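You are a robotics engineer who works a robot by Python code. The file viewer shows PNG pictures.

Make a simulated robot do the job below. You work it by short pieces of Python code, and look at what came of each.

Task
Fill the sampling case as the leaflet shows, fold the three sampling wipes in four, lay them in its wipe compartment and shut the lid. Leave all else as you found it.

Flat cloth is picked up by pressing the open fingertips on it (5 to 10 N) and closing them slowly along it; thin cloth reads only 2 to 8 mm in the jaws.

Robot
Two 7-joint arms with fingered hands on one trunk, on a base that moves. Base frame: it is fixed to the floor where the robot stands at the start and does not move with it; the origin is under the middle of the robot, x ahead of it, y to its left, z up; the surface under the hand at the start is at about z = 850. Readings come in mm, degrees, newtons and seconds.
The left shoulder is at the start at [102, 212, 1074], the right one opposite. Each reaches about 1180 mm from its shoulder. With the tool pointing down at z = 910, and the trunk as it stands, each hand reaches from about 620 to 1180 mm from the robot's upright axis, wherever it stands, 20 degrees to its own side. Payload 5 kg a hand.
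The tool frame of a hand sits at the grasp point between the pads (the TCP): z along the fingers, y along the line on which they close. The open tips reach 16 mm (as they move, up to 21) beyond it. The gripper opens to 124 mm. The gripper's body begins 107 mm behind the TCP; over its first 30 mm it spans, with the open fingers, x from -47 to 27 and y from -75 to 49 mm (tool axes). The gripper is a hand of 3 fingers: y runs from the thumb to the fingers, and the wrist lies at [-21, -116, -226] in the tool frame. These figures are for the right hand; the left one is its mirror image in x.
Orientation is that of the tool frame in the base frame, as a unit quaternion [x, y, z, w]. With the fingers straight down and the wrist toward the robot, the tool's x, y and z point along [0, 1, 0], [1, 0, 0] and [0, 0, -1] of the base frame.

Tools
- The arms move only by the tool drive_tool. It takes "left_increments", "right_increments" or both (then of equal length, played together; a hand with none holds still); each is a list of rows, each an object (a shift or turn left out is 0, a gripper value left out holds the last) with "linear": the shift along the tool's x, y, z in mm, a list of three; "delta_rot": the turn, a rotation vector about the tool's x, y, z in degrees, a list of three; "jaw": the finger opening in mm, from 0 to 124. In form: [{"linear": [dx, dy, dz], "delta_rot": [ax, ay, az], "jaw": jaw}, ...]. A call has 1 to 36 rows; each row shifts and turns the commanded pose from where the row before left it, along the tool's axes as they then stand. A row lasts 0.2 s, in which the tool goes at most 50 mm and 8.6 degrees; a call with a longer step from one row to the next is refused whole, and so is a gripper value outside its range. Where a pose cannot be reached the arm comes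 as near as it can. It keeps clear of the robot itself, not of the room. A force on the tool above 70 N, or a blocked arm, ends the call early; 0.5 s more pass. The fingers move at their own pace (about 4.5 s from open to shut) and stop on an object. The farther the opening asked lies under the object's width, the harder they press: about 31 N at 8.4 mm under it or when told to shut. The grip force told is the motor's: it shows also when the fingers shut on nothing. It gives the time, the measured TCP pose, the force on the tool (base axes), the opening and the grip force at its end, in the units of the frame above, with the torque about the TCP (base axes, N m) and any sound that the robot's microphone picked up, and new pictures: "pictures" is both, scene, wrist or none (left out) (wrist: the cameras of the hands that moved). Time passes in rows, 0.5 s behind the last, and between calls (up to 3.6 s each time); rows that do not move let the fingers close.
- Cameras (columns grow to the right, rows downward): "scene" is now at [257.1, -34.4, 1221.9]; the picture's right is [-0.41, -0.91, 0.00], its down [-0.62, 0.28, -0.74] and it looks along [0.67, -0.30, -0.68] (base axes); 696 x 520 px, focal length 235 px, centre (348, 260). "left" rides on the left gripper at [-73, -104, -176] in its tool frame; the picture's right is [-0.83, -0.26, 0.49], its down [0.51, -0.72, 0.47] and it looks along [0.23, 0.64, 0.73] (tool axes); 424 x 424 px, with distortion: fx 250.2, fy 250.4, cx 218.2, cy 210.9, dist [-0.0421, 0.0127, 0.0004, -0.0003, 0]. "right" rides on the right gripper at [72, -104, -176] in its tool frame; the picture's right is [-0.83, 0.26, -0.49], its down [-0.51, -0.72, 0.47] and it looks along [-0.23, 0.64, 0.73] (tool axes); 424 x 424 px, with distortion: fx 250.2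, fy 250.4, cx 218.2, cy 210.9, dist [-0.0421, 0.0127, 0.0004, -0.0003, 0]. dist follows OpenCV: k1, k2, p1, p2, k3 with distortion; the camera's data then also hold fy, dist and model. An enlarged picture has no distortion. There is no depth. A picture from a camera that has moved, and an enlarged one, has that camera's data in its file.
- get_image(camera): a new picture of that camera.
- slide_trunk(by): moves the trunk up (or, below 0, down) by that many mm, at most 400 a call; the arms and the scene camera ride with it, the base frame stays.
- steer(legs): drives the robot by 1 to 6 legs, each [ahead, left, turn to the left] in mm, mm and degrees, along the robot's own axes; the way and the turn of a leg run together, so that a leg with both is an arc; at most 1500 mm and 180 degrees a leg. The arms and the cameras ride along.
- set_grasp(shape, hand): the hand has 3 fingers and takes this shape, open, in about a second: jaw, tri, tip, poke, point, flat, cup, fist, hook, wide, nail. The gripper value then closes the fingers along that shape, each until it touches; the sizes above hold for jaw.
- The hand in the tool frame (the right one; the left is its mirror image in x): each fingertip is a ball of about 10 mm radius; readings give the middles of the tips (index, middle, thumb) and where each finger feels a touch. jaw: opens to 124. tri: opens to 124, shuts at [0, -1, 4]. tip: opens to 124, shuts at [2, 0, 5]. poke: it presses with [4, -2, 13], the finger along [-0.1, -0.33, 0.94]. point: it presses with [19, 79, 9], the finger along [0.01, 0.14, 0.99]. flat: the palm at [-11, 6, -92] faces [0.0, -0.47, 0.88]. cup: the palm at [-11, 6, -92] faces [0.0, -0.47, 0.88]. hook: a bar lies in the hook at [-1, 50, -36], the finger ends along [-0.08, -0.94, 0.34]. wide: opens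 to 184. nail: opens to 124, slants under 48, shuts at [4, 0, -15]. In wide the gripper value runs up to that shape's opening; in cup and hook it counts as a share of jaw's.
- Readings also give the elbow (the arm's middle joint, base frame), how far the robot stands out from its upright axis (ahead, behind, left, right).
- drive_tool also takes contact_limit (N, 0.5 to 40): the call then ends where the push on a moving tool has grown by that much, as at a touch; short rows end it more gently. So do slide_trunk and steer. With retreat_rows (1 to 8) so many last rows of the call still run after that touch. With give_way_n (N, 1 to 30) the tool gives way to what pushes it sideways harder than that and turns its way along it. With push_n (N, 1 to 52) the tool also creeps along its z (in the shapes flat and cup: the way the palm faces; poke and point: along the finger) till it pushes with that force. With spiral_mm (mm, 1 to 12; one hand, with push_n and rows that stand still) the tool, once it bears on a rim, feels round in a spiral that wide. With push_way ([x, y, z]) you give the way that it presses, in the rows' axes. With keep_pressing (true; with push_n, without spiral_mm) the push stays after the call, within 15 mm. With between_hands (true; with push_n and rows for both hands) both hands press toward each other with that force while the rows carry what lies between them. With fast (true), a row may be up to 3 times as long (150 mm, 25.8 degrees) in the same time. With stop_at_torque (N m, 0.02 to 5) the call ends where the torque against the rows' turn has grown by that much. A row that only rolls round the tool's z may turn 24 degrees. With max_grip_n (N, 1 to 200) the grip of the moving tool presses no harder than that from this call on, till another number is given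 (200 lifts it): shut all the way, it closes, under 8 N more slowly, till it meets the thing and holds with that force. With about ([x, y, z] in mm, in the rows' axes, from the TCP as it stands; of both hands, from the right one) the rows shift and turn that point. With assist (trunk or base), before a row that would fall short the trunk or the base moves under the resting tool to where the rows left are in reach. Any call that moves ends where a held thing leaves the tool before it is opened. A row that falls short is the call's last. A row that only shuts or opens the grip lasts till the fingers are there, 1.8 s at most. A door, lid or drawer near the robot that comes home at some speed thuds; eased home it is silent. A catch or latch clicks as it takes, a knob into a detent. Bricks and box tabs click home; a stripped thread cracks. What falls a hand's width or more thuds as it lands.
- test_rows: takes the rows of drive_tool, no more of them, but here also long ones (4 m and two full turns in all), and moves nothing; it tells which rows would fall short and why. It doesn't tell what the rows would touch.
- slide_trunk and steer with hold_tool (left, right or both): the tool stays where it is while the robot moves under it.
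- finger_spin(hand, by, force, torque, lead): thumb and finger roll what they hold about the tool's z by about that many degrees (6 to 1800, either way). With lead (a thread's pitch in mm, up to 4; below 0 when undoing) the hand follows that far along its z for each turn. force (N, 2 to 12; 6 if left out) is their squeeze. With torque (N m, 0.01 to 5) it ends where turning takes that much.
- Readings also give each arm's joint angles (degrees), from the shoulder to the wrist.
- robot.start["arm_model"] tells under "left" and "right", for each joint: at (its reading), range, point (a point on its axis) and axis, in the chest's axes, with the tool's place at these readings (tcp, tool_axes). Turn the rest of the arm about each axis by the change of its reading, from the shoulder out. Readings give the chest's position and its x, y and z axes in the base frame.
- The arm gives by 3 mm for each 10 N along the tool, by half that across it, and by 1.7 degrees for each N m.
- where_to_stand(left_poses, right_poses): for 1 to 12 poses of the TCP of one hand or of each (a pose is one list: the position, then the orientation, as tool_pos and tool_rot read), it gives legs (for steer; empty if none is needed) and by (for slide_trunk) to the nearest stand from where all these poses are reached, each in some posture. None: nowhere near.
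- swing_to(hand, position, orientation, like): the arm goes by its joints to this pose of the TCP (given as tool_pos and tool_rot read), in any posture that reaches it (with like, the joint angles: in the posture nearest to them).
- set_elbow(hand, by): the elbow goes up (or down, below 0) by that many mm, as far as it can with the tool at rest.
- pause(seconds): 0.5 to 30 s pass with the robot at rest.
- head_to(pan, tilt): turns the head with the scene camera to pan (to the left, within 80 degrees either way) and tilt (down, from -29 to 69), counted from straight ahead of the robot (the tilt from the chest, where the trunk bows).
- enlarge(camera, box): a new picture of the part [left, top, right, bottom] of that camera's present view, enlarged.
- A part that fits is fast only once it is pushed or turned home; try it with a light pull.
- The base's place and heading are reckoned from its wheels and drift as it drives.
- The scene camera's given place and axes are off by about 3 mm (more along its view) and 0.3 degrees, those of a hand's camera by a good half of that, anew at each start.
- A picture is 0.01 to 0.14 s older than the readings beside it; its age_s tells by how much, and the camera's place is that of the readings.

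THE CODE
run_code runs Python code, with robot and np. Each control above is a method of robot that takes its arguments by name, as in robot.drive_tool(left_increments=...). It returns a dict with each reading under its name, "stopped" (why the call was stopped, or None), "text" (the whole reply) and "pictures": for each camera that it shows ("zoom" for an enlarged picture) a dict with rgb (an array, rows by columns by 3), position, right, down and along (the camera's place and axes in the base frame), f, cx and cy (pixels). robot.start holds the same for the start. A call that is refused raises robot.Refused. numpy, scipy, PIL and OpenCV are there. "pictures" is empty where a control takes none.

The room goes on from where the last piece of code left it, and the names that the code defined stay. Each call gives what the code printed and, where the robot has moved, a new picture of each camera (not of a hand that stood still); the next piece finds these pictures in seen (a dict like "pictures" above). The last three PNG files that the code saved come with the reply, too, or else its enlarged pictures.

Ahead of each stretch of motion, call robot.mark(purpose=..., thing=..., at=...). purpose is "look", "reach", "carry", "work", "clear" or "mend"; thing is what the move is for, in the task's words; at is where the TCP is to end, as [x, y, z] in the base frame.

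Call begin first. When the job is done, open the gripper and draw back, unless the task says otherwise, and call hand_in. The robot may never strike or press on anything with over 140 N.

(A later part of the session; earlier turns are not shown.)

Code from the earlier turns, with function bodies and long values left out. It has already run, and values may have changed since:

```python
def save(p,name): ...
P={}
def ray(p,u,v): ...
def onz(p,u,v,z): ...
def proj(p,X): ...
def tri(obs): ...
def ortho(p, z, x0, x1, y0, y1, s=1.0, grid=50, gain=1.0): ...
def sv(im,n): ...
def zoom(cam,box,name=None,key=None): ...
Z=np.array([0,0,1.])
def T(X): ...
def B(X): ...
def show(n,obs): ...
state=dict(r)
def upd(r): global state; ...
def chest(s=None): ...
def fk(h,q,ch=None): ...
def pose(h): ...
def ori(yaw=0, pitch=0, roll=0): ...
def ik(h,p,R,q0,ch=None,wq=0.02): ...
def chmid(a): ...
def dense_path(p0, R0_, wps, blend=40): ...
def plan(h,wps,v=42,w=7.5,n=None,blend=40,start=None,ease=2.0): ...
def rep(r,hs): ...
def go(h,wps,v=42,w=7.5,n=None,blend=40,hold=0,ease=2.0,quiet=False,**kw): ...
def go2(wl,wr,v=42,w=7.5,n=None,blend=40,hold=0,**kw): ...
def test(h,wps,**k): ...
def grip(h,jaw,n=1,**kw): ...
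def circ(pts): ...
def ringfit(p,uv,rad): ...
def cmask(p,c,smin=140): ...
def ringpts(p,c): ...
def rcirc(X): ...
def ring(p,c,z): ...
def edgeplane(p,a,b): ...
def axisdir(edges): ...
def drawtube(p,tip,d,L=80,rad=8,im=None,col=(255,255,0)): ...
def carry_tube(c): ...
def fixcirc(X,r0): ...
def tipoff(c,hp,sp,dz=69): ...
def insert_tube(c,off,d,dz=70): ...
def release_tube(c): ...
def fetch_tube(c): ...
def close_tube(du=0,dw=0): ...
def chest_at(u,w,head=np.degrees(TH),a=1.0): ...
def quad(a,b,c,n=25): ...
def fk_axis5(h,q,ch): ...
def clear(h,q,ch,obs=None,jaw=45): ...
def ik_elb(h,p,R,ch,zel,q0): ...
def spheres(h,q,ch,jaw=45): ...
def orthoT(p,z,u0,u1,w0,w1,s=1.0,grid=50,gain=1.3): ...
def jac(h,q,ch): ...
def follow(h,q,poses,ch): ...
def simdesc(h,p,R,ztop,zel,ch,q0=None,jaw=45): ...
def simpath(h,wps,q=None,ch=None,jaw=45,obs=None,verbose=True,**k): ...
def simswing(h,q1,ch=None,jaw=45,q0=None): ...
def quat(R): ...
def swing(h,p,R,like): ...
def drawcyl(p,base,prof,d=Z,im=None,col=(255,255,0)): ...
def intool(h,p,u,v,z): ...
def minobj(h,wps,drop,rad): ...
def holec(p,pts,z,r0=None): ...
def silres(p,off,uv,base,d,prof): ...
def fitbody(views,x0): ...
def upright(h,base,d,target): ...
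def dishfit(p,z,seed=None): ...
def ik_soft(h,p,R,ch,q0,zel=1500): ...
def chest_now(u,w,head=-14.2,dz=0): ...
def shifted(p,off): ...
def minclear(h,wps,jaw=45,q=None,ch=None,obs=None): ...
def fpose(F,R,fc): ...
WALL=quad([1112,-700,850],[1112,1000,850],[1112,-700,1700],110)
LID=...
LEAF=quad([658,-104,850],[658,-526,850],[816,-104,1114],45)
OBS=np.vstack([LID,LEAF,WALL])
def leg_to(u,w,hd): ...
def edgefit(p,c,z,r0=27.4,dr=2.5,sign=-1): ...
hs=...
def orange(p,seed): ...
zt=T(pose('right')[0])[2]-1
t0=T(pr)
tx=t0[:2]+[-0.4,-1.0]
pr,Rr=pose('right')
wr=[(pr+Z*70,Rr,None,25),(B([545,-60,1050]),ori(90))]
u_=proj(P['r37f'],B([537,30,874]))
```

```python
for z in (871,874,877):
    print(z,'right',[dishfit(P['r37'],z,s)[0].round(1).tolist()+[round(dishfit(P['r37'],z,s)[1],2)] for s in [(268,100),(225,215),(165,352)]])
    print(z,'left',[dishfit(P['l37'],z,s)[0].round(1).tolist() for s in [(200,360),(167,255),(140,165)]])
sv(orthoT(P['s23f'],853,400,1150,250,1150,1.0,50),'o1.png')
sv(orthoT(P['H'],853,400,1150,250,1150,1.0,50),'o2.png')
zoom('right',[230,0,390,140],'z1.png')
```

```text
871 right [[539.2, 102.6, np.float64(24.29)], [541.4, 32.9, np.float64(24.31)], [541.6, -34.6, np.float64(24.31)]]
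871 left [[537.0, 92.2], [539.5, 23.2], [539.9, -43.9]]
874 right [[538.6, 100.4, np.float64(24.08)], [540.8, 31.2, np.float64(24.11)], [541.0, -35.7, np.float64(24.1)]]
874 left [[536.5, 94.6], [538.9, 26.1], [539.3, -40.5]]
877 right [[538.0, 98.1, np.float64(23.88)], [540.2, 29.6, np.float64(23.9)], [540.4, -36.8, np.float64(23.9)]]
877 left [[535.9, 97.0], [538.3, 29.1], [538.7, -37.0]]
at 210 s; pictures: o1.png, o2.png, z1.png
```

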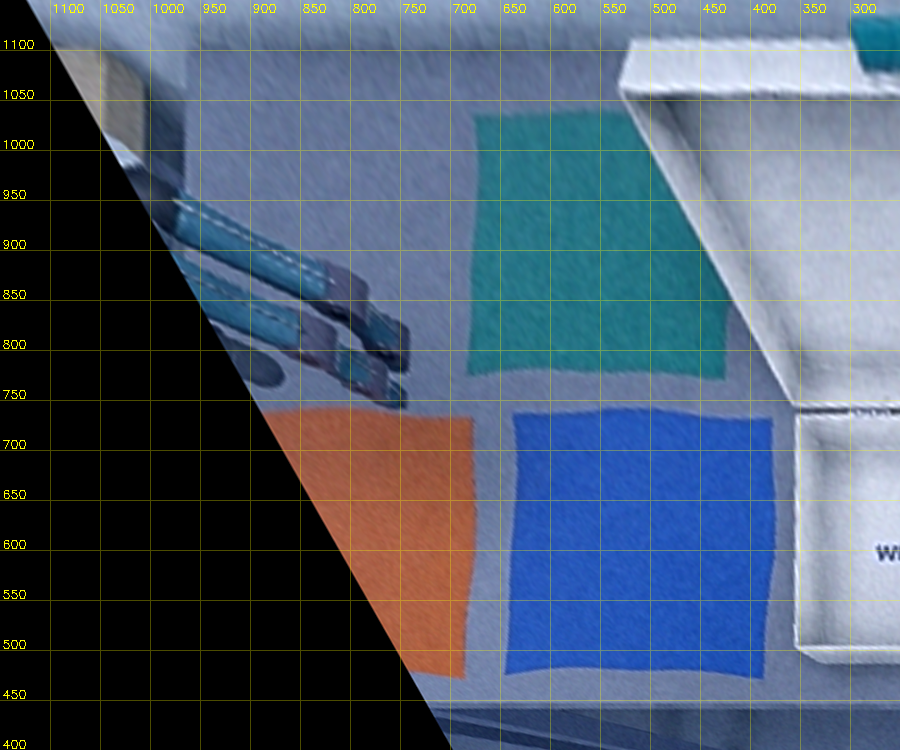

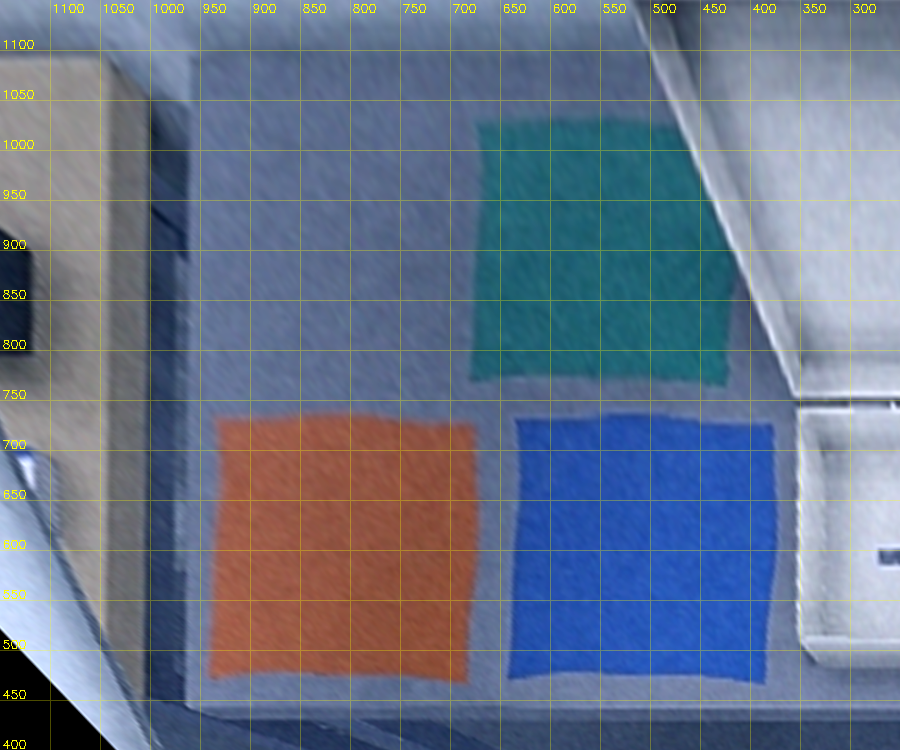

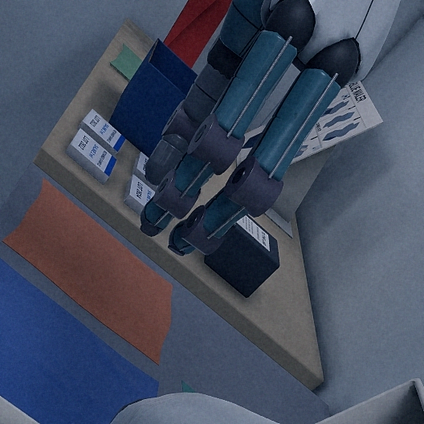

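```python
CASE=np.vstack([quad([490,329,852],[705,329,852],[490,329,901],30),quad([490,-71,852],[490,329,852],[490,-71,901],50),quad([490,140,860],[705,140,860],[490,140,901],30),quad([703,-71,852],[703,329,852],[703,-71,901],50)])
OBS2=np.vstack([OBS,CASE])
for (u,w) in [(110,580),(150,580)]:
    c2=chest_now(u,w,-14.1); print(u,w)
    for h,pt,yaw in [('right',[495,410,868],0),('right',[495,410,868],35),('right',[715,410,868],0),('right',[715,410,868],30),('left',[495,620,868],-30),('left',[715,620,868],-30),
                     ('right',[495,712,868],30),('left',[495,912,868],-30),('left',[715,912,868],-30),('right',[795,450,868],0),('left',[795,660,868],-30),('left',[1010,660,868],-30),('right',[590,235,875],0),('right',[590,235,875],90),('left',[590,235,875],-90),('right',[790,130,1140],0),('right',[480,130,930],0)]:
        q,e=ik_elb(h,B(pt),ori(yaw),c2,1250,np.array([80,50,-80,120,50,-60,30.]))
        print('  ',h,pt,yaw,q.round(0),round(e),T(fk(h,q,c2)[2][3]).round(0),clear(h,q,c2,OBS2,jaw=40)[0])
```

```text
110 580
   right [495, 410, 868] 0 [  82.   59. -120.  142.    7.  -78.  104.] 5 [ 384.  -25. 1249.] ('fing', 51)
   right [495, 410, 868] 35 [  70.   70. -103.  139.   16.  -48.   59.] 0 [ 292.  -71. 1250.] ('ttip', 44)
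   right [715, 410, 868] 0 [  83.   52. -103.  118.   26.  -64.   86.] 0 [ 431.   10. 1250.] ('knuck', 38)
   right [715, 410, 868] 30 [ 80.  57. -99. 114.  39. -42.  48.] 0 [ 400.  -14. 1250.] ('palm', 27)
   left [495, 620, 868] -30 [  87.   45. -122.  139.   10.  -66.   88.] 0 [ 478. 1105. 1249.] ('fing', 249)
   left [715, 620, 868] -30 [  86.   43. -106.  113.   33.  -49.   64.] 0 [ 492. 1089. 1250.] ('fing', 247)
   right [495, 712, 868] 30 [  90.   16. -121.  128.   21.  -76.  101.] 0 [ 586.  263. 1250.] ('upper', 157)
   left [495, 912, 868] -30 [-28.  76.   3. 134.  40. -37.  23.] 0 [  89. 1256. 1250.] ('fing', 540)
   left [715, 912, 868] -30 [ 65.  71. -79. 109.  59. -35.  17.] 0 [ 289. 1231. 1250.] ('fing', 335)
   right [795, 450, 868] 0 [  86.   44. -103.  106.   32.  -61.   83.] 0 [ 485.   62. 1250.] ('cuff', 60)
   left [795, 660, 868] -30 [  86.   43. -102.  102.   43.  -42.   50.] 0 [ 490. 1091. 1250.] ('fing', 255)
   left [1010, 660, 868] -30 [  88.   24. -101.   60.   80.  -33.   12.] 0 [ 569.  956. 1250.] ('fing', 40)
   right [590, 235, 875] 0 [ 33.  78. -55. 130.  23. -54.  69.] 0 [ 194.  -95. 1251.] ('thumb', 40)
   right [590, 235, 875] 90 [ 53.  74. -66. 108. 108. -55. -73.] 0 [ 248.  -85. 1250.] ('fing', 33)
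   left [590, 235, 875] -90 [  90.    1. -109.   90.   74.  -34.    5.] 0 [ 599.  768. 1250.] ('fing', 34)
   right [790, 130, 1140] 0 [ 58.  69. -35. 108.  62. -74.  30.] 0 [ 287.  -73. 1250.] ('tips', 4)
   right [480, 130, 930] 0 [ 128.  116. -142.  137.   38.  -49.   39.] 0 [ -30.  -71. 1250.] ('tips', 12)
150 580
   right [495, 410, 868] 0 [  83.   56. -126.  142.    4.  -79.  108.] 35 [ 438.  -15. 1248.] ('fing', 51)
   right [495, 410, 868] 35 [  66.   72. -104.  142.   11.  -49.   61.] 9 [ 314.  -77. 1248.] ('thumb', 40)
   right [715, 410, 868] 0 [  82.   54. -105.  123.   23.  -66.   89.] 0 [ 458.   -1. 1250.] ('knuck', 38)
   right [715, 410, 868] 30 [ 79.  59. -99. 119.  35. -44.  52.] 0 [ 421.  -27. 1250.] ('palm', 27)
   left [495, 620, 868] -30 [  88.   42. -127.  142.    6.  -70.   93.] 3 [ 529. 1092. 1249.] ('fing', 248)
   left [715, 620, 868] -30 [  86.   44. -108.  118.   29.  -52.   68.] 0 [ 524. 1098. 1250.] ('fing', 247)
   right [495, 712, 868] 30 [  91.   13. -124.  131.   19.  -80.  107.] 0 [ 631.  288. 1250.] ('upper', 123)
   left [495, 912, 868] -30 [ 110.   95. -145.  137.   23.  -29.   44.] 0 [ 155. 1269. 1328.] ('fing', 540)
   left [715, 912, 868] -30 [ 56.  74. -73. 114.  55. -35.  20.] 0 [ 297. 1241. 1250.] ('fing', 335)
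   right [795, 450, 868] 0 [  85.   46. -104.  112.   29.  -64.   87.] 0 [ 513.   49. 1250.] ('cuff', 60)
   left [795, 660, 868] -30 [  85.   45. -103.  108.   39.  -45.   55.] 0 [ 517. 1106. 1250.] ('fing', 255)
   left [1010, 660, 868] -30 [  88.   29. -101.   70.   70.  -34.   22.] 0 [ 594.  992. 1250.] ('fing', 40)
   right [590, 235, 875] 0 [ 11.  79. -36. 134.  19. -54.  70.] 0 [ 199.  -99. 1251.] ('thumb', 40)
   right [590, 235, 875] 90 [ 39.  77. -54. 113. 106. -55. -72.] 0 [ 252.  -92. 1250.] ('fing', 33)
   left [590, 235, 875] -90 [  90.    1. -110.   95.   67.  -35.   14.] 0 [ 638.  767. 1250.] ('fing', 34)
   right [790, 130, 1140] 0 [ 48.  72. -27. 113.  62. -74.  32.] 0 [ 292.  -84. 1250.] ('tips', 4)
   right [480, 130, 930] 0 [ 123.  122. -139.  140.   38.  -48.   35.] 0 [ -39.  -50. 1250.] ('tips', 12)
at 210 s; pictures: none, as the robot has not moved
```

```python
robot.mark(purpose='reach',thing='blue wipe',at=B([500,415,870]).tolist())
r=upd(robot.set_grasp(shape='jaw',hand='right'))
print(leg_to(70,600,-14.1))
r=upd(robot.steer(legs=[leg_to(70,600,-14.1)])); rep(r,['left','right']); print(state['robot x, y, heading'],T([*state['robot x, y, heading'][:2],0]))
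r=upd(robot.head_to(pan=0,tilt=50)); P['w0']=r['pictures']['scene']
```

```text
[-68.48146523585177, 880.1431088956784, -14.1]
left T [ 500.2 1120.6 1100.4] F(T) [0.  0.  0.1] grip 57.6 0.0 q [ 115.   94. -107.  108.  125.  -81.  -83.] elb [  95. 1315. 1351.]
right T [ 403.7  746.6 1049.3] F(T) [ 0.  -0.2 -0.2] grip 122.3 0.1 q [  99.   29. -101.  139.   53.  -55.   45.] elb [ 519.  208. 1331.]
[216.1, 587.3, -14.4] [ 66.5 622.3   0. ]
at 221 s; pictures: scene, right, left
```

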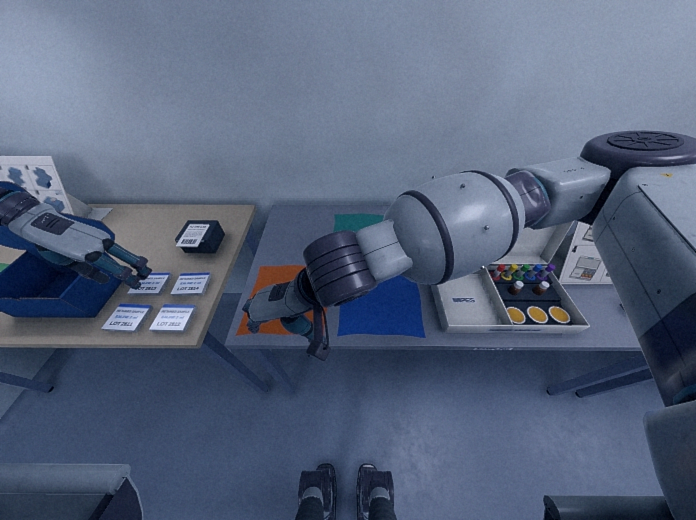

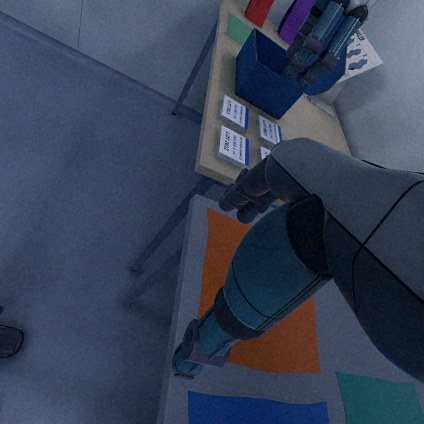

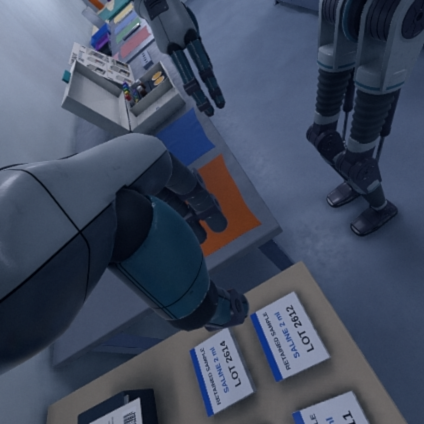

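```python
P['rw0']=seen['right']; P['lw0']=seen['left']
p=zoom('scene',[220,190,620,360],None,'w0z')
sv(orthoT(p,853,400,1150,-100,1000,0.9,50),'o1.png')
sv(orthoT(P['rw0'],853,400,1150,-100,1000,0.9,50),'o2.png')
p=zoom('right',[180,335,340,424],'z1.png')
```

```text
at 221 s; pictures: o1.png, o2.png, z1.png
```

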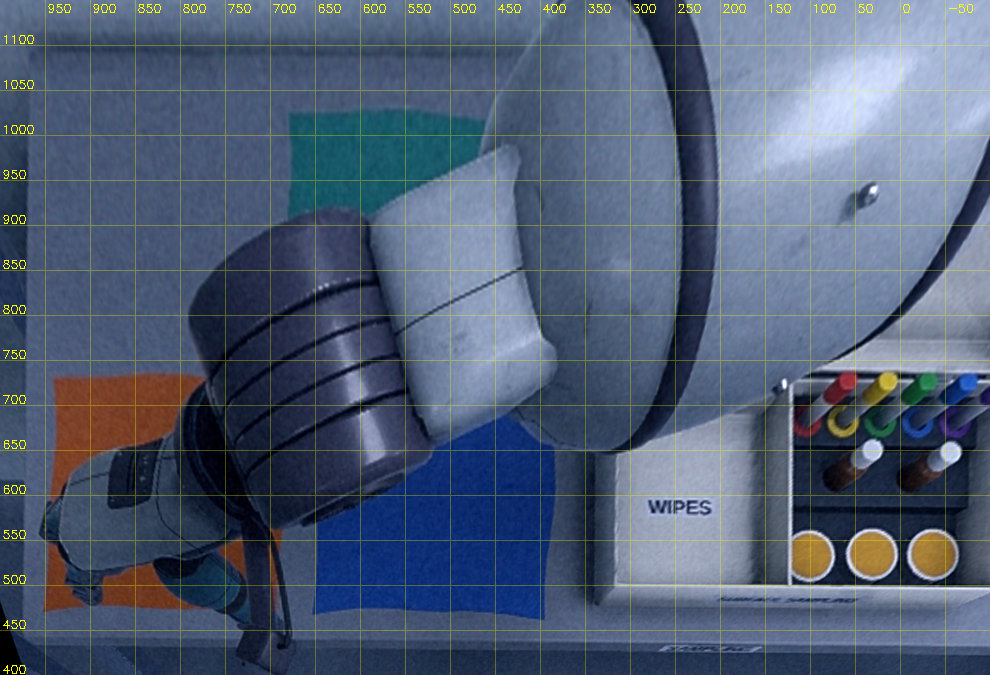

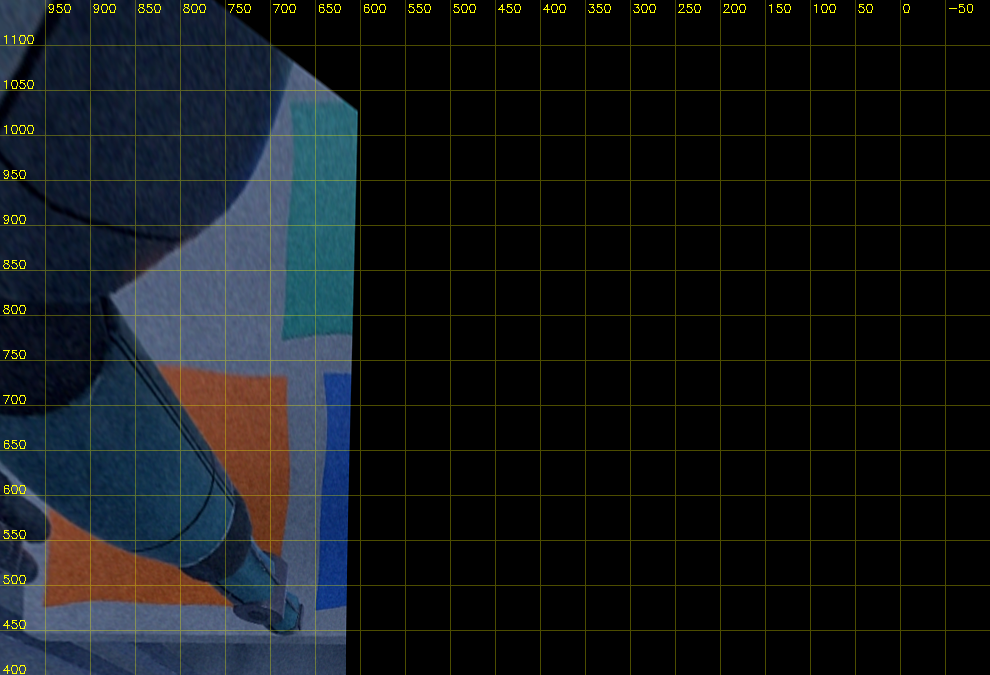

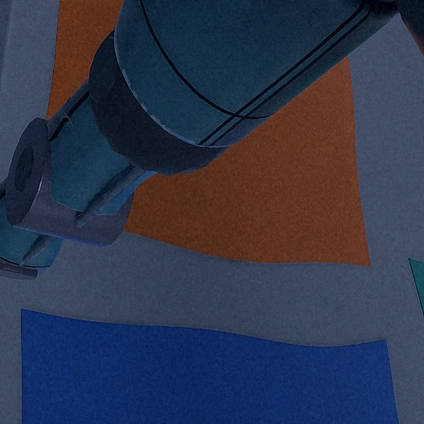

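```python
CASE2=CASE+[0,7,0]; OBS2=np.vstack([LID+[0,7,0],LEAF,WALL,CASE2])
RL0=ori(-20,1.3); RR0=ori(20,1.3)
wl=[(B([500,660,960]),RL0,36,50),(B([498,616,895]),RL0)]; wr=[(B([490,450,960]),RR0,36,50),(B([493,428,895]),RR0)]
simpath('left',wl,obs=OBS2); simpath('right',wr,obs=OBS2)
N=max(len(plan('left',wl)[0]),len(plan('right',wr)[0]))
print(robot.test_rows(left_increments=plan('left',wl,n=N)[0],right_increments=plan('right',wr,n=N)[0])['text'])
```

```text
left 16 rows end q [  82.   38. -110.  135.   17.  -77.   91.] elb [ 458. 1104. 1218.] min clear ('fing', 247) row 15 end [('fing', 247), ('tips', 248)] err 0.0 qmin [  82.   38. -115.  109.   17.  -79.  -81.] qmax [ 115.   94. -107.  144.  124.  -39.   91.]
right 12 rows end q [  79.   70. -107.  139.   15.  -55.   74.] elb [ 258.  -28. 1274.] min clear ('ttip', 66) row 11 end [('ttip', 66), ('tips', 75)] err 29.2 qmin [  79.   30. -107.  139.   15.  -62.   46.] qmax [  98.   70. -102.  144.   52.  -55.   74.]
right hand would fall short: row 5, 6, 7 (row 5: joint 4 at its end (1 is at the shoulder); short by 19.0 mm and 3.0 degrees; another posture of the arm reaches the last pose; with assist the robot looks for a place from which the rows are in reach)
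left fingertips at the last pose, as now bent (base frame): [[661.0, 447.0, 890.0], [674.0, 467.0, 890.0], [601.0, 499.0, 889.0]]
right fingertips at the last pose, as now bent (base frame): [[652.0, 311.0, 893.0], [655.0, 286.0, 892.0], [511.0, 287.0, 891.0]]
at 221 s; pictures: scene
```

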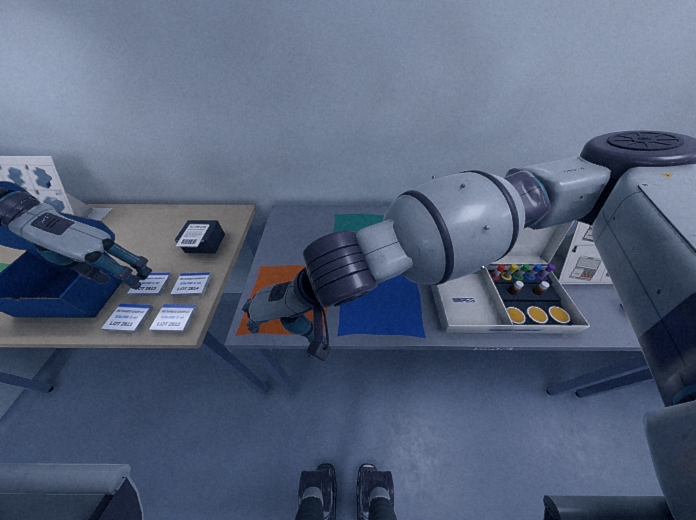

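```python
wl=[(B([570,850,1020]),ori(-60),36,100),(B([520,640,945]),RL0,None,50),(B([498,616,895]),RL0)]; wr=[(B([550,600,990]),ori(55),36,100),(B([520,440,940]),RR0,None,50),(B([493,428,895]),RR0)]
simpath('left',wl,obs=OBS2); simpath('right',wr,obs=OBS2)
N=max(len(plan('left',wl)[0]),len(plan('right',wr)[0]))
a=plan('left',wl,n=N); b=plan('right',wr,n=N); print(min(np.linalg.norm(x[0]-y[0]) for x,y in zip(a[1],b[1])))
t=robot.test_rows(left_increments=a[0],right_increments=b[0])['text']; print(t)
if 'every row' in t:
    r=go2(wl,wr)
    zoom('left',[150,170,360,380],'z1.png','lw1'); zoom('right',[76,170,286,380],'z2.png','rw1')
    print(state['left_fingertips'],state['right_fingertips'])
```

```text
left 16 rows end q [  82.   39. -109.  135.   17.  -77.   90.] elb [ 455. 1105. 1214.] min clear ('fing', 247) row 15 end [('fing', 247), ('tips', 248)] err 0.0 qmin [  82.   39. -116.  109.   17.  -79.  -81.] qmax [ 115.   93. -107.  138.  125.  -37.   90.]
right 13 rows end q [  77.   70. -106.  139.   15.  -55.   73.] elb [ 256.  -28. 1271.] min clear ('ttip', 66) row 12 end [('ttip', 66), ('tips', 75)] err 0.0 qmin [  77.   30. -106.  134.   15.  -57.   42.] qmax [  99.   70. -102.  140.   53.  -49.   73.]
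188.06647760831814
every row is in reach
left fingertips at the last pose, as now bent (base frame): [[661.0, 447.0, 890.0], [674.0, 467.0, 890.0], [600.0, 499.0, 889.0]]
right fingertips at the last pose, as now bent (base frame): [[652.0, 311.0, 893.0], [655.0, 286.0, 892.0], [511.0, 288.0, 891.0]]
left T [498.4 615.6 894.7] F(T) [-0.2  0.1  0.1] grip 36.3 0.0 q [  80.   39. -107.  135.   17.  -78.   89.] elb [ 448. 1109. 1203.]
right T [492.6 427.7 895.4] F(T) [ 0.2 -0.  -0.2] grip 37.0 0.1 q [  78.   70. -107.  139.   15.  -55.   74.] elb [ 258.  -28. 1272.]
   | left joints allow a turn about the tool's z of: [70.0, -80.0]
   | right joints allow a turn about the tool's z of: [100.0, -50.0]
[[-8.8, 26.7, 4.8], [15.5, 28.3, 5.6], [-0.1, -29.7, 3.1]] [[7.4, 28.3, 4.3], [-15.2, 27.8, 5.2], [0.0, -28.5, 2.5]]
at 224 s; pictures: scene, right, left, z1.png, z2.png
```

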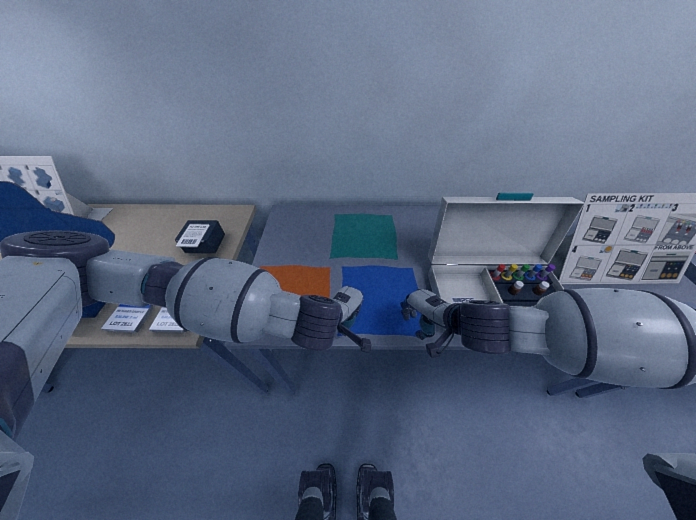

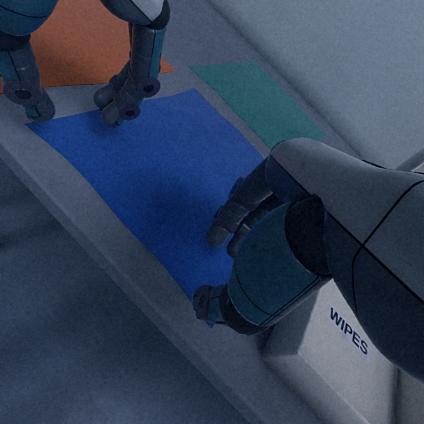

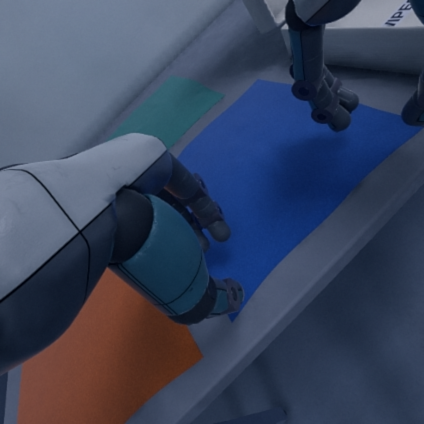

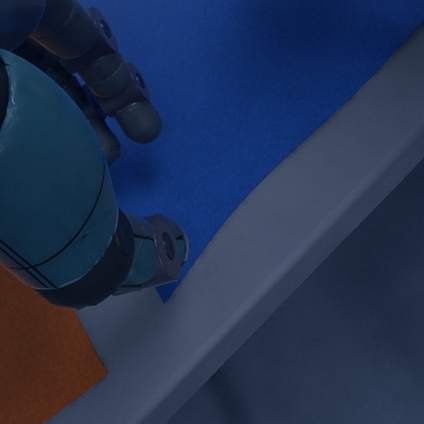

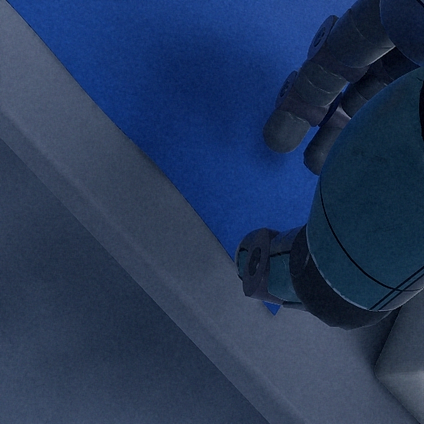

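```python
P['lw1f']=seen['left']; P['rw1f']=seen['right']; P['sw1f']=seen['scene']
ZT=854
print('L corner',T(onz(P['lw1'],165,304,ZT)),'edge',T(onz(P['lw1'],210,240,ZT)),T(onz(P['lw1'],260,182,ZT)))
print('R corner',T(onz(P['rw1'],273,315,ZT)),'edge',T(onz(P['rw1'],215,237,ZT)),T(onz(P['rw1'],160,168,ZT)))
print('from R: NL',T(onz(P['rw1f'],24,125,ZT)),'FL',T(onz(P['rw1f'],195,88,ZT)),' from L: FR',T(onz(P['lw1f'],258,79,ZT)))
p=zoom('scene',[310,200,450,345],None,'sw1')
sv(orthoT(p,853,420,1100,300,760,1.3,50),'o1.png')
for h in ('left','right'):
    pp,R=pose(h); print(h,[T(pp+R@np.array(t)).round(0).tolist() for t in state[h+'_fingertips']])
```

```text
L corner [471.2 646.5 854. ] edge [476.8 612.1 854. ] [478.8 577.  854. ]
R corner [464.5 389.7 854. ] edge [470.4 433.  854. ] [474.5 473.8 854. ]
from R: NL [469.2 645.6 854. ] FL [733.3 636.4 854. ]  from L: FR [721.8 383.9 854. ]
left [[520.0, 598.0, 891.0], [530.0, 620.0, 890.0], [471.0, 626.0, 891.0]]
right [[517.0, 444.0, 892.0], [524.0, 423.0, 891.0], [466.0, 418.0, 892.0]]
at 224 s; pictures: o1.png
```

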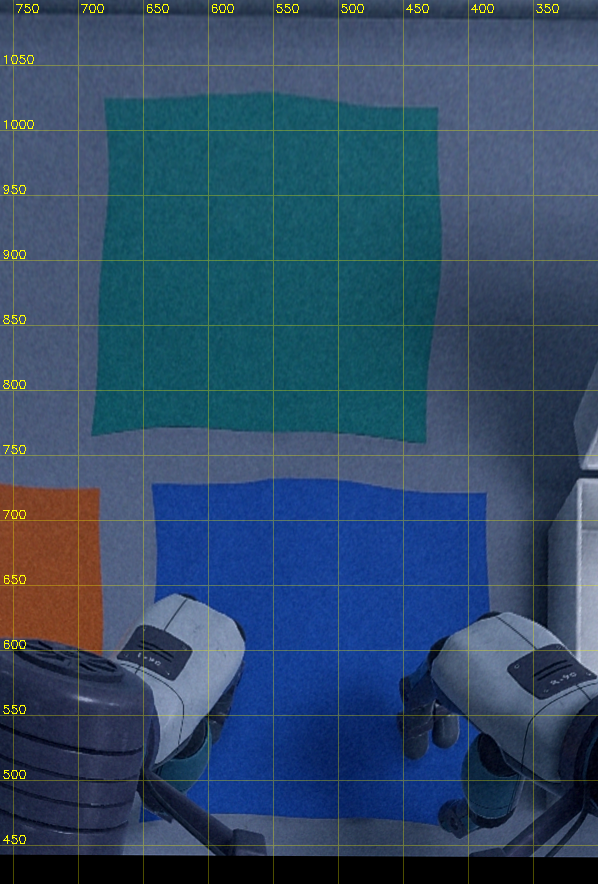

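```python
RL0=ori(-20,2.0); RR0=ori(20,2.0)
r=go2([(B([502.5,616,872]),RL0)],[(B([500.5,427,872]),RR0)],v=12)
still=lambda n,**k:[{'linear':[0,0,0],**k} for _ in range(n)]
r=upd(robot.drive_tool(left_increments=still(4),right_increments=still(4),push_n=6)); rep(r,['left','right'])
rows=[{'linear':[0,0,0],'jaw':float(j)} for j in (32,28,24,20,16,12,0)]+still(4)
r=upd(robot.drive_tool(left_increments=rows,right_increments=rows,push_n=6,max_grip_n=25)); rep(r,['left','right'])
print(state['left_fingertips'],state['right_fingertips'])
def sideviews():
    for h,o,n in (('left','right','z1.png'),('right','left','z2.png')):
        p=robot.get_image(camera=o)['pictures'][o]; uv=proj(p,pose(h)[0]-Z*10); x=np.clip(uv[0],60,364); y=np.clip(uv[1],60,364)
        yield zoom(o,[x-60,y-60,x+60,y+60])['rgb']
sv(np.clip(np.hstack(list(sideviews()))*1.5,0,255).astype(np.uint8),'o1.png')
```

```text
left T [502.2 617.4 871.9] F(T) [-0.1  0.2  0. ] grip 36.3 0.1 q [  78.   39. -108.  133.   14.  -76.   88.] elb [ 442. 1109. 1190.]
right T [500.9 427.  871.7] F(T) [ 0.3 -0.3  0.3] grip 37.0 0.1 q [  76.   69. -106.  136.   12.  -53.   75.] elb [ 261.  -24. 1261.]
   | left joints allow a turn about the tool's z of: [70.0, -80.0]
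   | right joints allow a turn about the tool's z of: [100.0, -50.0]
left T [501.4 616.8 865.7] F(T) [-0.3  0.4  8.5] grip 36.5 0.0 q [  77.   39. -108.  132.   14.  -76.   88.] elb [ 441. 1108. 1186.]
right T [499.6 427.5 867.4] F(T) [ 0.3 -1.4  8. ] grip 37.4 0.1 q [  75.   69. -106.  136.   12.  -53.   75.] elb [ 262.  -23. 1259.]
   | left_mean force: [-0.14, 0.13, 2.73]
   | left_touch: [-, -, [-4.9, -33.1, 16.0]]
   | right_mean force: [0.14, -0.94, 3.27]
   | right_touch: [-, -, [4.7, -33.0, 15.8]]
   | left joints allow a turn about the tool's z of: [70.0, -50.0]
   | right joints allow a turn about the tool's z of: [100.0, -50.0]
STOPPED: stopped in row 7 (left hand): the held thing left the tool; the commanded pose is now the measured one
left T [503.1 616.7 864. ] F(T) [-0.2  0.   0.1] grip 6.4 24.8 q [  77.   39. -108.  132.   13.  -76.   88.] elb [ 439. 1108. 1183.]
right T [501.6 428.3 868. ] F(T) [-1.1 -0.5  5.9] grip 0.0 0.4 q [  75.   69. -106.  136.   12.  -53.   75.] elb [ 262.  -23. 1258.]
   | left_mean force: [0.42, -0.13, 6.25]
   | right_mean force: [0.51, -0.63, 5.75]
   | right_touch: [-, -, [4.3, -11.1, 15.3]]
   | left joints allow a turn about the tool's z of: [70.0, -50.0]
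   | right joints allow a turn about the tool's z of: [100.0, -50.0]
   | stopped in row 7 (left hand): the held thing left the tool; the commanded pose is now the measured one
[[-8.5, 8.9, 3.3], [14.6, 7.2, 2.1], [-0.1, -3.1, -0.2]] [[9.0, 6.9, 5.9], [-14.6, 7.4, 5.0], [-0.2, -9.0, 3.1]]
at 230 s; pictures: scene, right, left, o1.png
```

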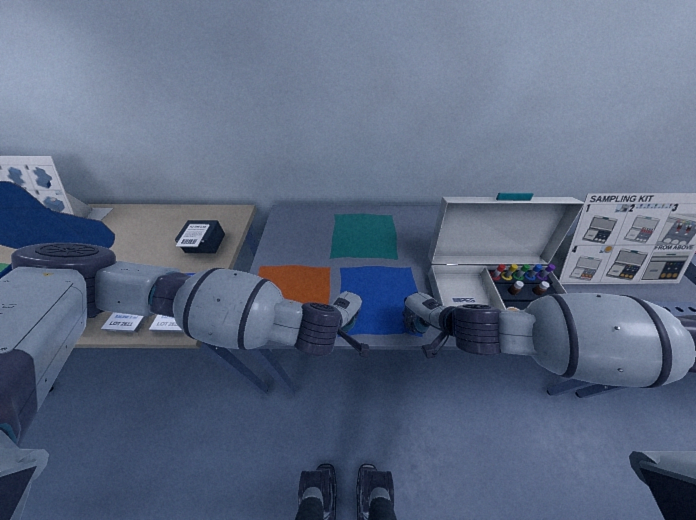

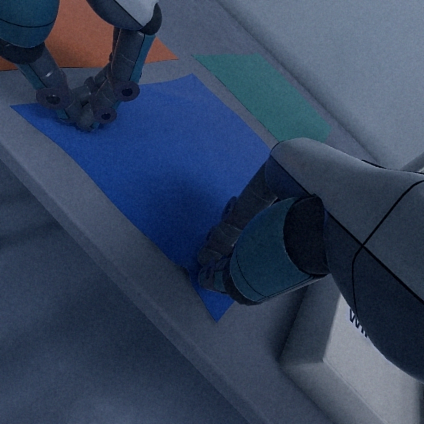

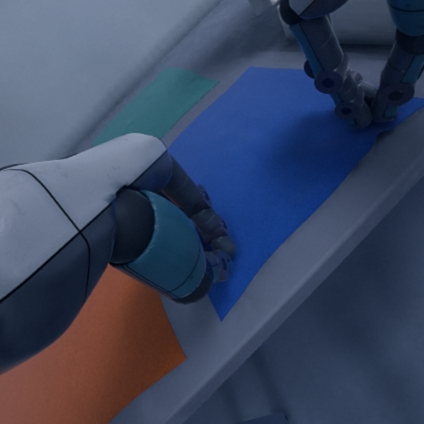

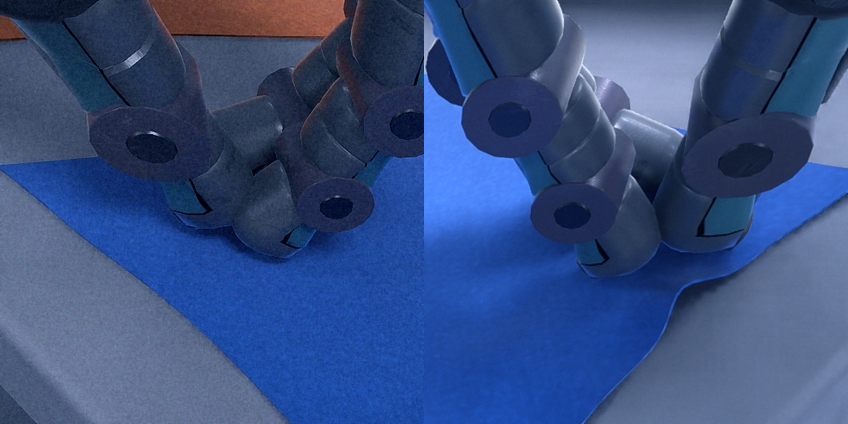

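```python
P['lw2f']=seen['left']; P['rw2f']=seen['right']
print('L corner',T(onz(P['lw2f'],221,320,ZT)),'R corner',T(onz(P['rw2f'],217,322,ZT)),'NL from R',T(onz(P['rw2f'],9,105,ZT)),'FL',T(onz(P['rw2f'],193,73,ZT)),'FR',T(onz(P['lw2f'],250,67,ZT)))
print(r['text'])
p=zoom('scene',[310,200,450,345],None,'sw2')
sv(np.hstack([orthoT(P['sw1'],853,420,800,340,700,1.6,50),orthoT(p,853,420,800,340,700,1.6,50)]),'o1.png')
```

```text
L corner [469.8 645.1 854. ] R corner [467.6 398.1 854. ] NL from R [467.6 646.8 854. ] FL [728.1 645.4 854. ] FR [721.1 392.1 854. ]
time: 230.2
left_tool_pos: [638.2, 475.6, 864.0]
left_tool_rot: [0.884, 0.468, 0.01, 0.014]
left_wrist_force: [-0.2, 0.1, 0.1]
left_mean force: [0.42, -0.13, 6.25]
left_torque: [-0.01, -0.01, -0.01]
left_grip_width: 6.4
left_grip_force: 24.8
left_shape: jaw
left_fingertips: [[-8.5, 8.9, 3.3], [14.6, 7.2, 2.1], [-0.1, -3.1, -0.2]]
left_joint angles: [76.6, 39.0, -107.7, 132.1, 12.8, -76.1, 88.2]
left_elbow: [696.1, 968.0, 1183.2]
right_tool_pos: [590.8, 293.2, 868.0]
right_tool_rot: [0.67, 0.742, 0.013, 0.009]
right_wrist_force: [-1.2, -0.2, 5.9]
right_mean force: [0.51, -0.63, 5.75]
right_torque: [0.08, 0.12, 0.05]
right_grip_width: 0.0
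right_grip_force: 0.4
right_shape: jaw
right_fingertips: [[9.0, 6.9, 5.9], [-14.6, 7.4, 5.0], [-0.2, -9.0, 3.1]]
right_touch: [-, -, [4.3, -11.1, 15.3]]
right_joint angles: [74.8, 68.8, -105.9, 135.9, 12.0, -53.1, 75.0]
right_elbow: [249.0, -86.1, 1258.0]
left joints allow a turn about the tool's z of: [70.0, -50.0]
right joints allow a turn about the tool's z of: [100.0, -50.0]
trunk travel left (down, up): [-542.0, 21.0]
robot x, y, heading: [216.1, 587.4, -14.4]
stands out: [510.0, 260.0, 570.0, 720.0]
chest position: [216.2, 588.5, 1363.8]
chest axes: [[0.9485, -0.2426, -0.2035], [0.2478, 0.9688, -0.0001], [0.1972, -0.0503, 0.9791]]
head pan, tilt: [0.0, 50.0]
stopped in row 7 (left hand): the held thing left the tool; the commanded pose is now the measured one
at 230 s; pictures: o1.png
```

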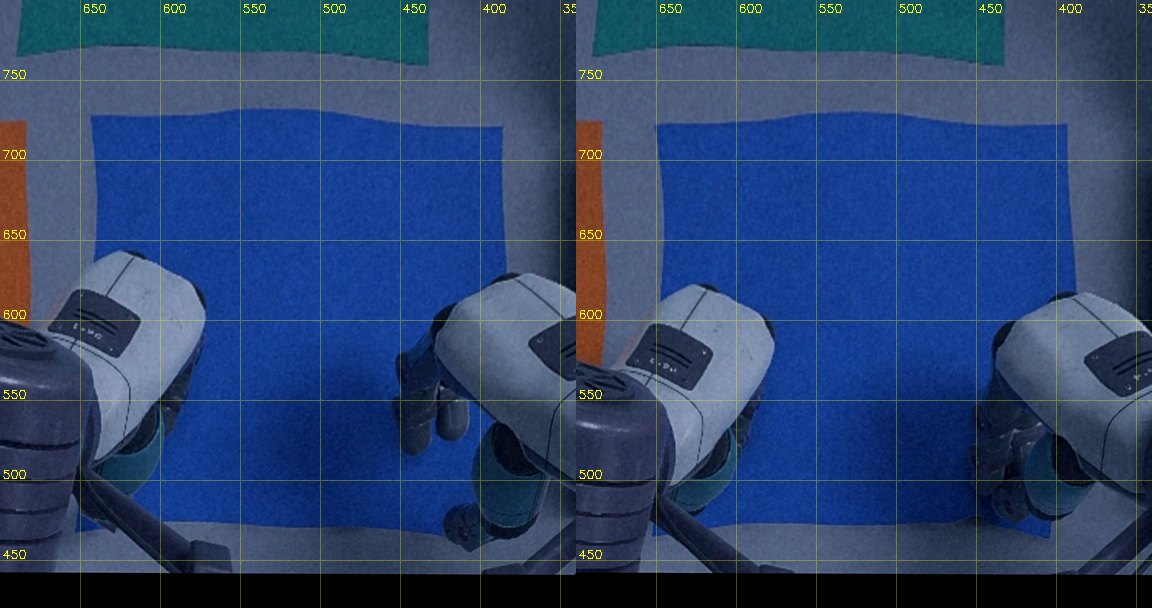

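```python
robot.mark(purpose='mend',thing='blue wipe, pinch again',at=B([517,436,867]).tolist())
RL0=ori(-20,-0.7); RR0=ori(20,-0.7)
pl,_=pose('left'); pr,_=pose('right')
go2([(pl+Z*12,None,None,5),(B([518,612,878]),RL0,52)],[(pr+Z*10,None,None,5),(B([518,436,878]),RR0,52)],v=10,hold=6)
go2([(B([518,612,870]),RL0)],[(B([518,436,871]),RR0)],v=8)
r=upd(robot.drive_tool(left_increments=still(4),right_increments=still(4),push_n=8)); rep(r,['left','right'])
print(state['left_fingertips'],state['right_fingertips'])
sv(np.clip(np.hstack(list(sideviews()))*1.5,0,255).astype(np.uint8),'o1.png')
```

```text
left T [517.7 611.7 877.3] F(T) [-0.2  0.   0.1] grip 49.9 0.0 q [  79.   38. -105.  131.   20.  -75.   86.] elb [ 449. 1103. 1196.]
right T [518.3 434.9 876.3] F(T) [0. 0. 0.] grip 50.6 0.1 q [  77.   67. -105.  135.   19.  -55.   72.] elb [ 281.  -15. 1260.]
   | left_mean force: [-0.16, 0.03, 0.13]
   | right_mean force: [0.04, -0.09, 0.06]
   | left joints allow a turn about the tool's z of: [70.0, -90.0]
   | right joints allow a turn about the tool's z of: [100.0, -50.0]
left T [518.  612.3 869.9] F(T) [-0.5 -0.1 -0.3] grip 49.9 0.0 q [  79.   38. -106.  130.   19.  -75.   86.] elb [ 451. 1101. 1194.]
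right T [517.9 436.2 870. ] F(T) [-0.1 -0.5 -0.2] grip 50.6 0.0 q [  77.   66. -105.  134.   19.  -55.   72.] elb [ 284.  -13. 1257.]
   | left joints allow a turn about the tool's z of: [70.0, -90.0]
   | right joints allow a turn about the tool's z of: [100.0, -50.0]
left T [518.2 611.8 865. ] F(T) [0.4 1.2 9.6] grip 52.1 0.1 q [  78.   38. -106.  130.   18.  -75.   86.] elb [ 448. 1100. 1190.]
right T [518.1 436.7 866.9] F(T) [ 1.  -2.2  7.8] grip 51.3 0.1 q [  76.   66. -105.  134.   18.  -54.   72.] elb [ 282.  -12. 1254.]
   | left_mean force: [0.28, 0.6, 4.95]
   | left_touch: [[-13.9, 36.6, 16.0], -, [-3.6, -41.9, 15.9]]
   | right_mean force: [0.27, -1.05, 5.1]
   | right_touch: [[13.6, 36.5, 15.9], -, -]
   | left joints allow a turn about the tool's z of: [70.0, -90.0]
   | right joints allow a turn about the tool's z of: [100.0, -50.0]
[[-8.2, 35.5, 5.0], [15.9, 34.7, 5.8], [-0.2, -36.9, 3.0]] [[8.3, 35.3, 4.7], [-15.0, 34.4, 4.1], [-0.4, -37.3, 3.7]]
at 235 s; pictures: scene, right, left, o1.png
```

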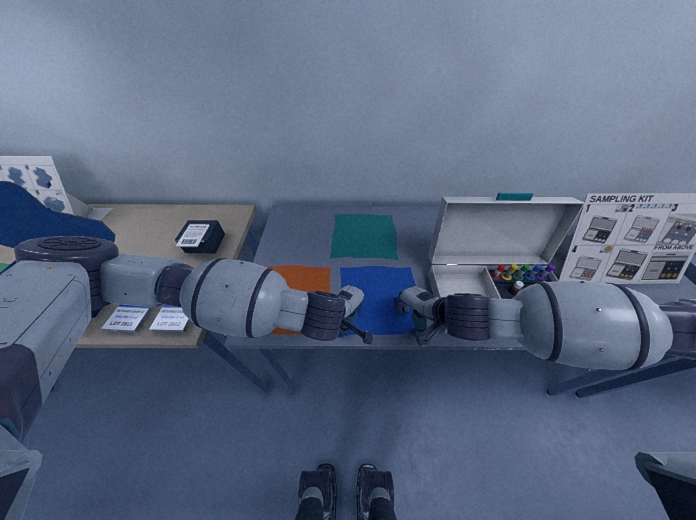

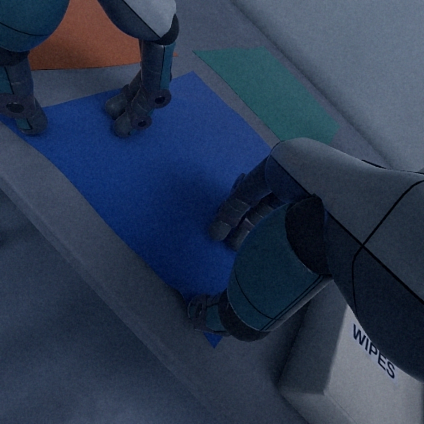

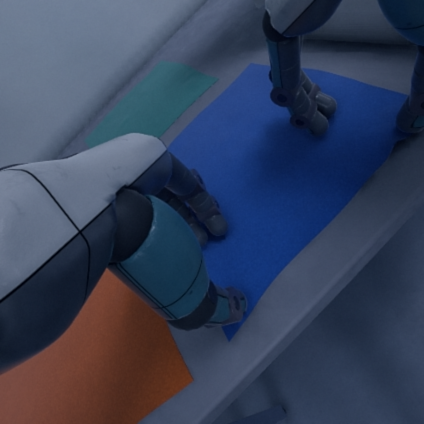

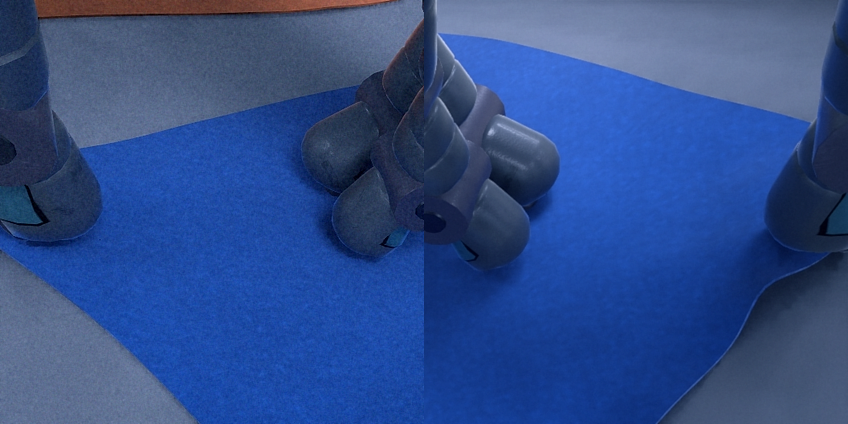

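```python
r=upd(robot.drive_tool(left_increments=still(3),right_increments=[{'delta_rot':[-1.0,0,0]}]+still(2),push_n=8)); rep(r,['left','right'])
rows=[{'linear':[0,0,0],'jaw':float(j)} for j in (46,42,38,34,30,26,22)]+still(1)
r=upd(robot.drive_tool(left_increments=rows,right_increments=rows,push_n=8,max_grip_n=25)); rep(r,['left','right'])
print(state['left_fingertips'],state['right_fingertips'])
sv(np.clip(np.hstack(list(sideviews()))*1.5,0,255).astype(np.uint8),'o1.png')
```

```text
left T [517.8 611.9 865.1] F(T) [-0.1  1.   6.4] grip 52.8 0.1 q [  78.   38. -106.  130.   18.  -75.   86.] elb [ 448. 1101. 1190.]
right T [517.6 436.6 866.7] F(T) [ 0.1 -0.5  6.2] grip 53.0 0.0 q [  76.   66. -105.  134.   17.  -54.   73.] elb [ 282.  -13. 1253.]
   | left_mean force: [-0.28, 0.58, 7.83]
   | left_touch: [[-13.4, 37.8, 15.9], -, -]
   | right_mean force: [0.13, -0.61, 6.74]
   | right_touch: [[13.2, 37.6, 16.1], -, -]
   | left joints allow a turn about the tool's z of: [70.0, -90.0]
   | right joints allow a turn about the tool's z of: [100.0, -50.0]
STOPPED: stopped in row 7 (left hand): the held thing left the tool; the commanded pose is now the measured one
left T [518.2 611.5 865.3] F(T) [-1.7  0.8  8.4] grip 19.6 0.0 q [  78.   38. -106.  130.   18.  -75.   86.] elb [ 447. 1101. 1188.]
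right T [518.1 436.5 864.9] F(T) [ 0.5 -0.2  0.4] grip 14.3 13.9 q [  75.   66. -104.  134.   16.  -54.   73.] elb [ 281.  -13. 1251.]
   | left_mean force: [0.04, 0.06, 7.45]
   | left_touch: [[-13.4, 19.7, 17.0], -, -]
   | right_mean force: [0.66, -0.23, 7.67]
   | left joints allow a turn about the tool's z of: [70.0, -90.0]
   | right joints allow a turn about the tool's z of: [100.0, -50.0]
   | stopped in row 7 (left hand): the held thing left the tool; the commanded pose is now the measured one
[[-7.9, 19.9, 6.0], [15.5, 21.0, 5.2], [0.1, -20.3, 2.9]] [[10.0, 11.9, 3.5], [-14.9, 13.9, 3.3], [0.9, -5.7, 0.7]]
at 241 s; pictures: scene, right, left, o1.png
```

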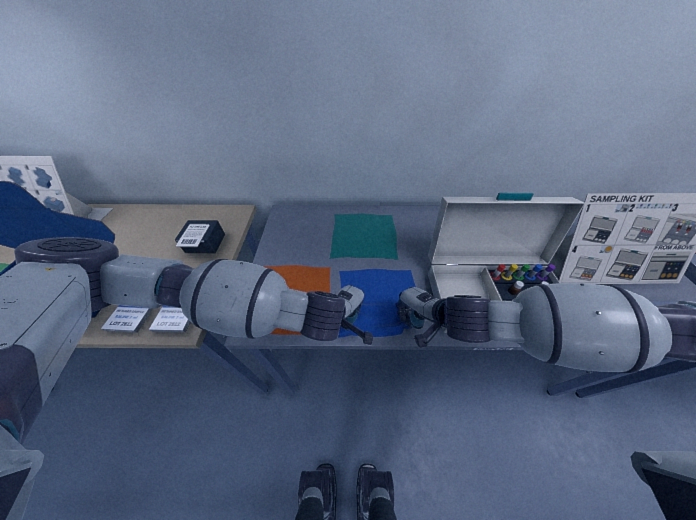

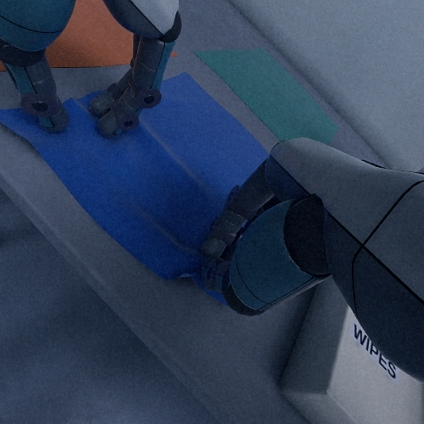

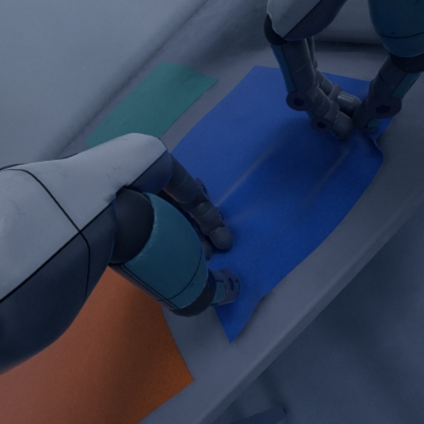

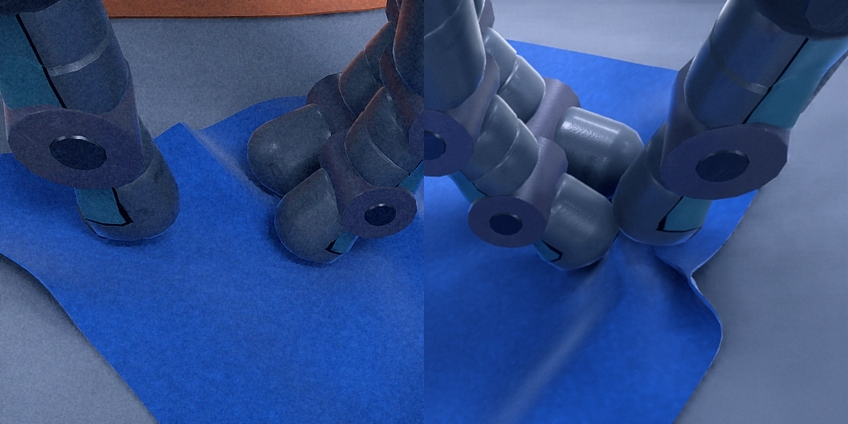

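```python
rows=[{'jaw':0.0}]+still(3)
r=upd(robot.drive_tool(left_increments=rows,right_increments=rows,push_n=8,max_grip_n=25)); rep(r,['left','right'])
print(state['left_fingertips'],state['right_fingertips'])
sv(np.clip(np.hstack(list(sideviews()))*1.5,0,255).astype(np.uint8),'o1.png')
```

```text
left T [518.1 611.3 865.3] F(T) [-0.4 -1.8  9.3] grip 0.0 25.2 q [  78.   38. -106.  130.   18.  -75.   86.] elb [ 448. 1101. 1189.]
right T [517.5 437.9 865.2] F(T) [-0.2  0.5  9.3] grip 2.6 24.4 q [  75.   66. -104.  134.   16.  -54.   73.] elb [ 281.  -13. 1251.]
   | left_mean force: [-0.84, -1.53, 7.13]
   | right_mean force: [0.43, -0.9, 8.42]
   | left joints allow a turn about the tool's z of: [70.0, -90.0]
   | right joints allow a turn about the tool's z of: [100.0, -50.0]
[[-6.3, 4.8, 5.0], [17.5, 0.3, 4.2], [1.2, -7.3, 4.0]] [[9.3, 8.7, 3.8], [-15.8, 6.8, 2.9], [-1.5, 1.2, -1.1]]
at 245 s; pictures: scene, right, left, o1.png
```

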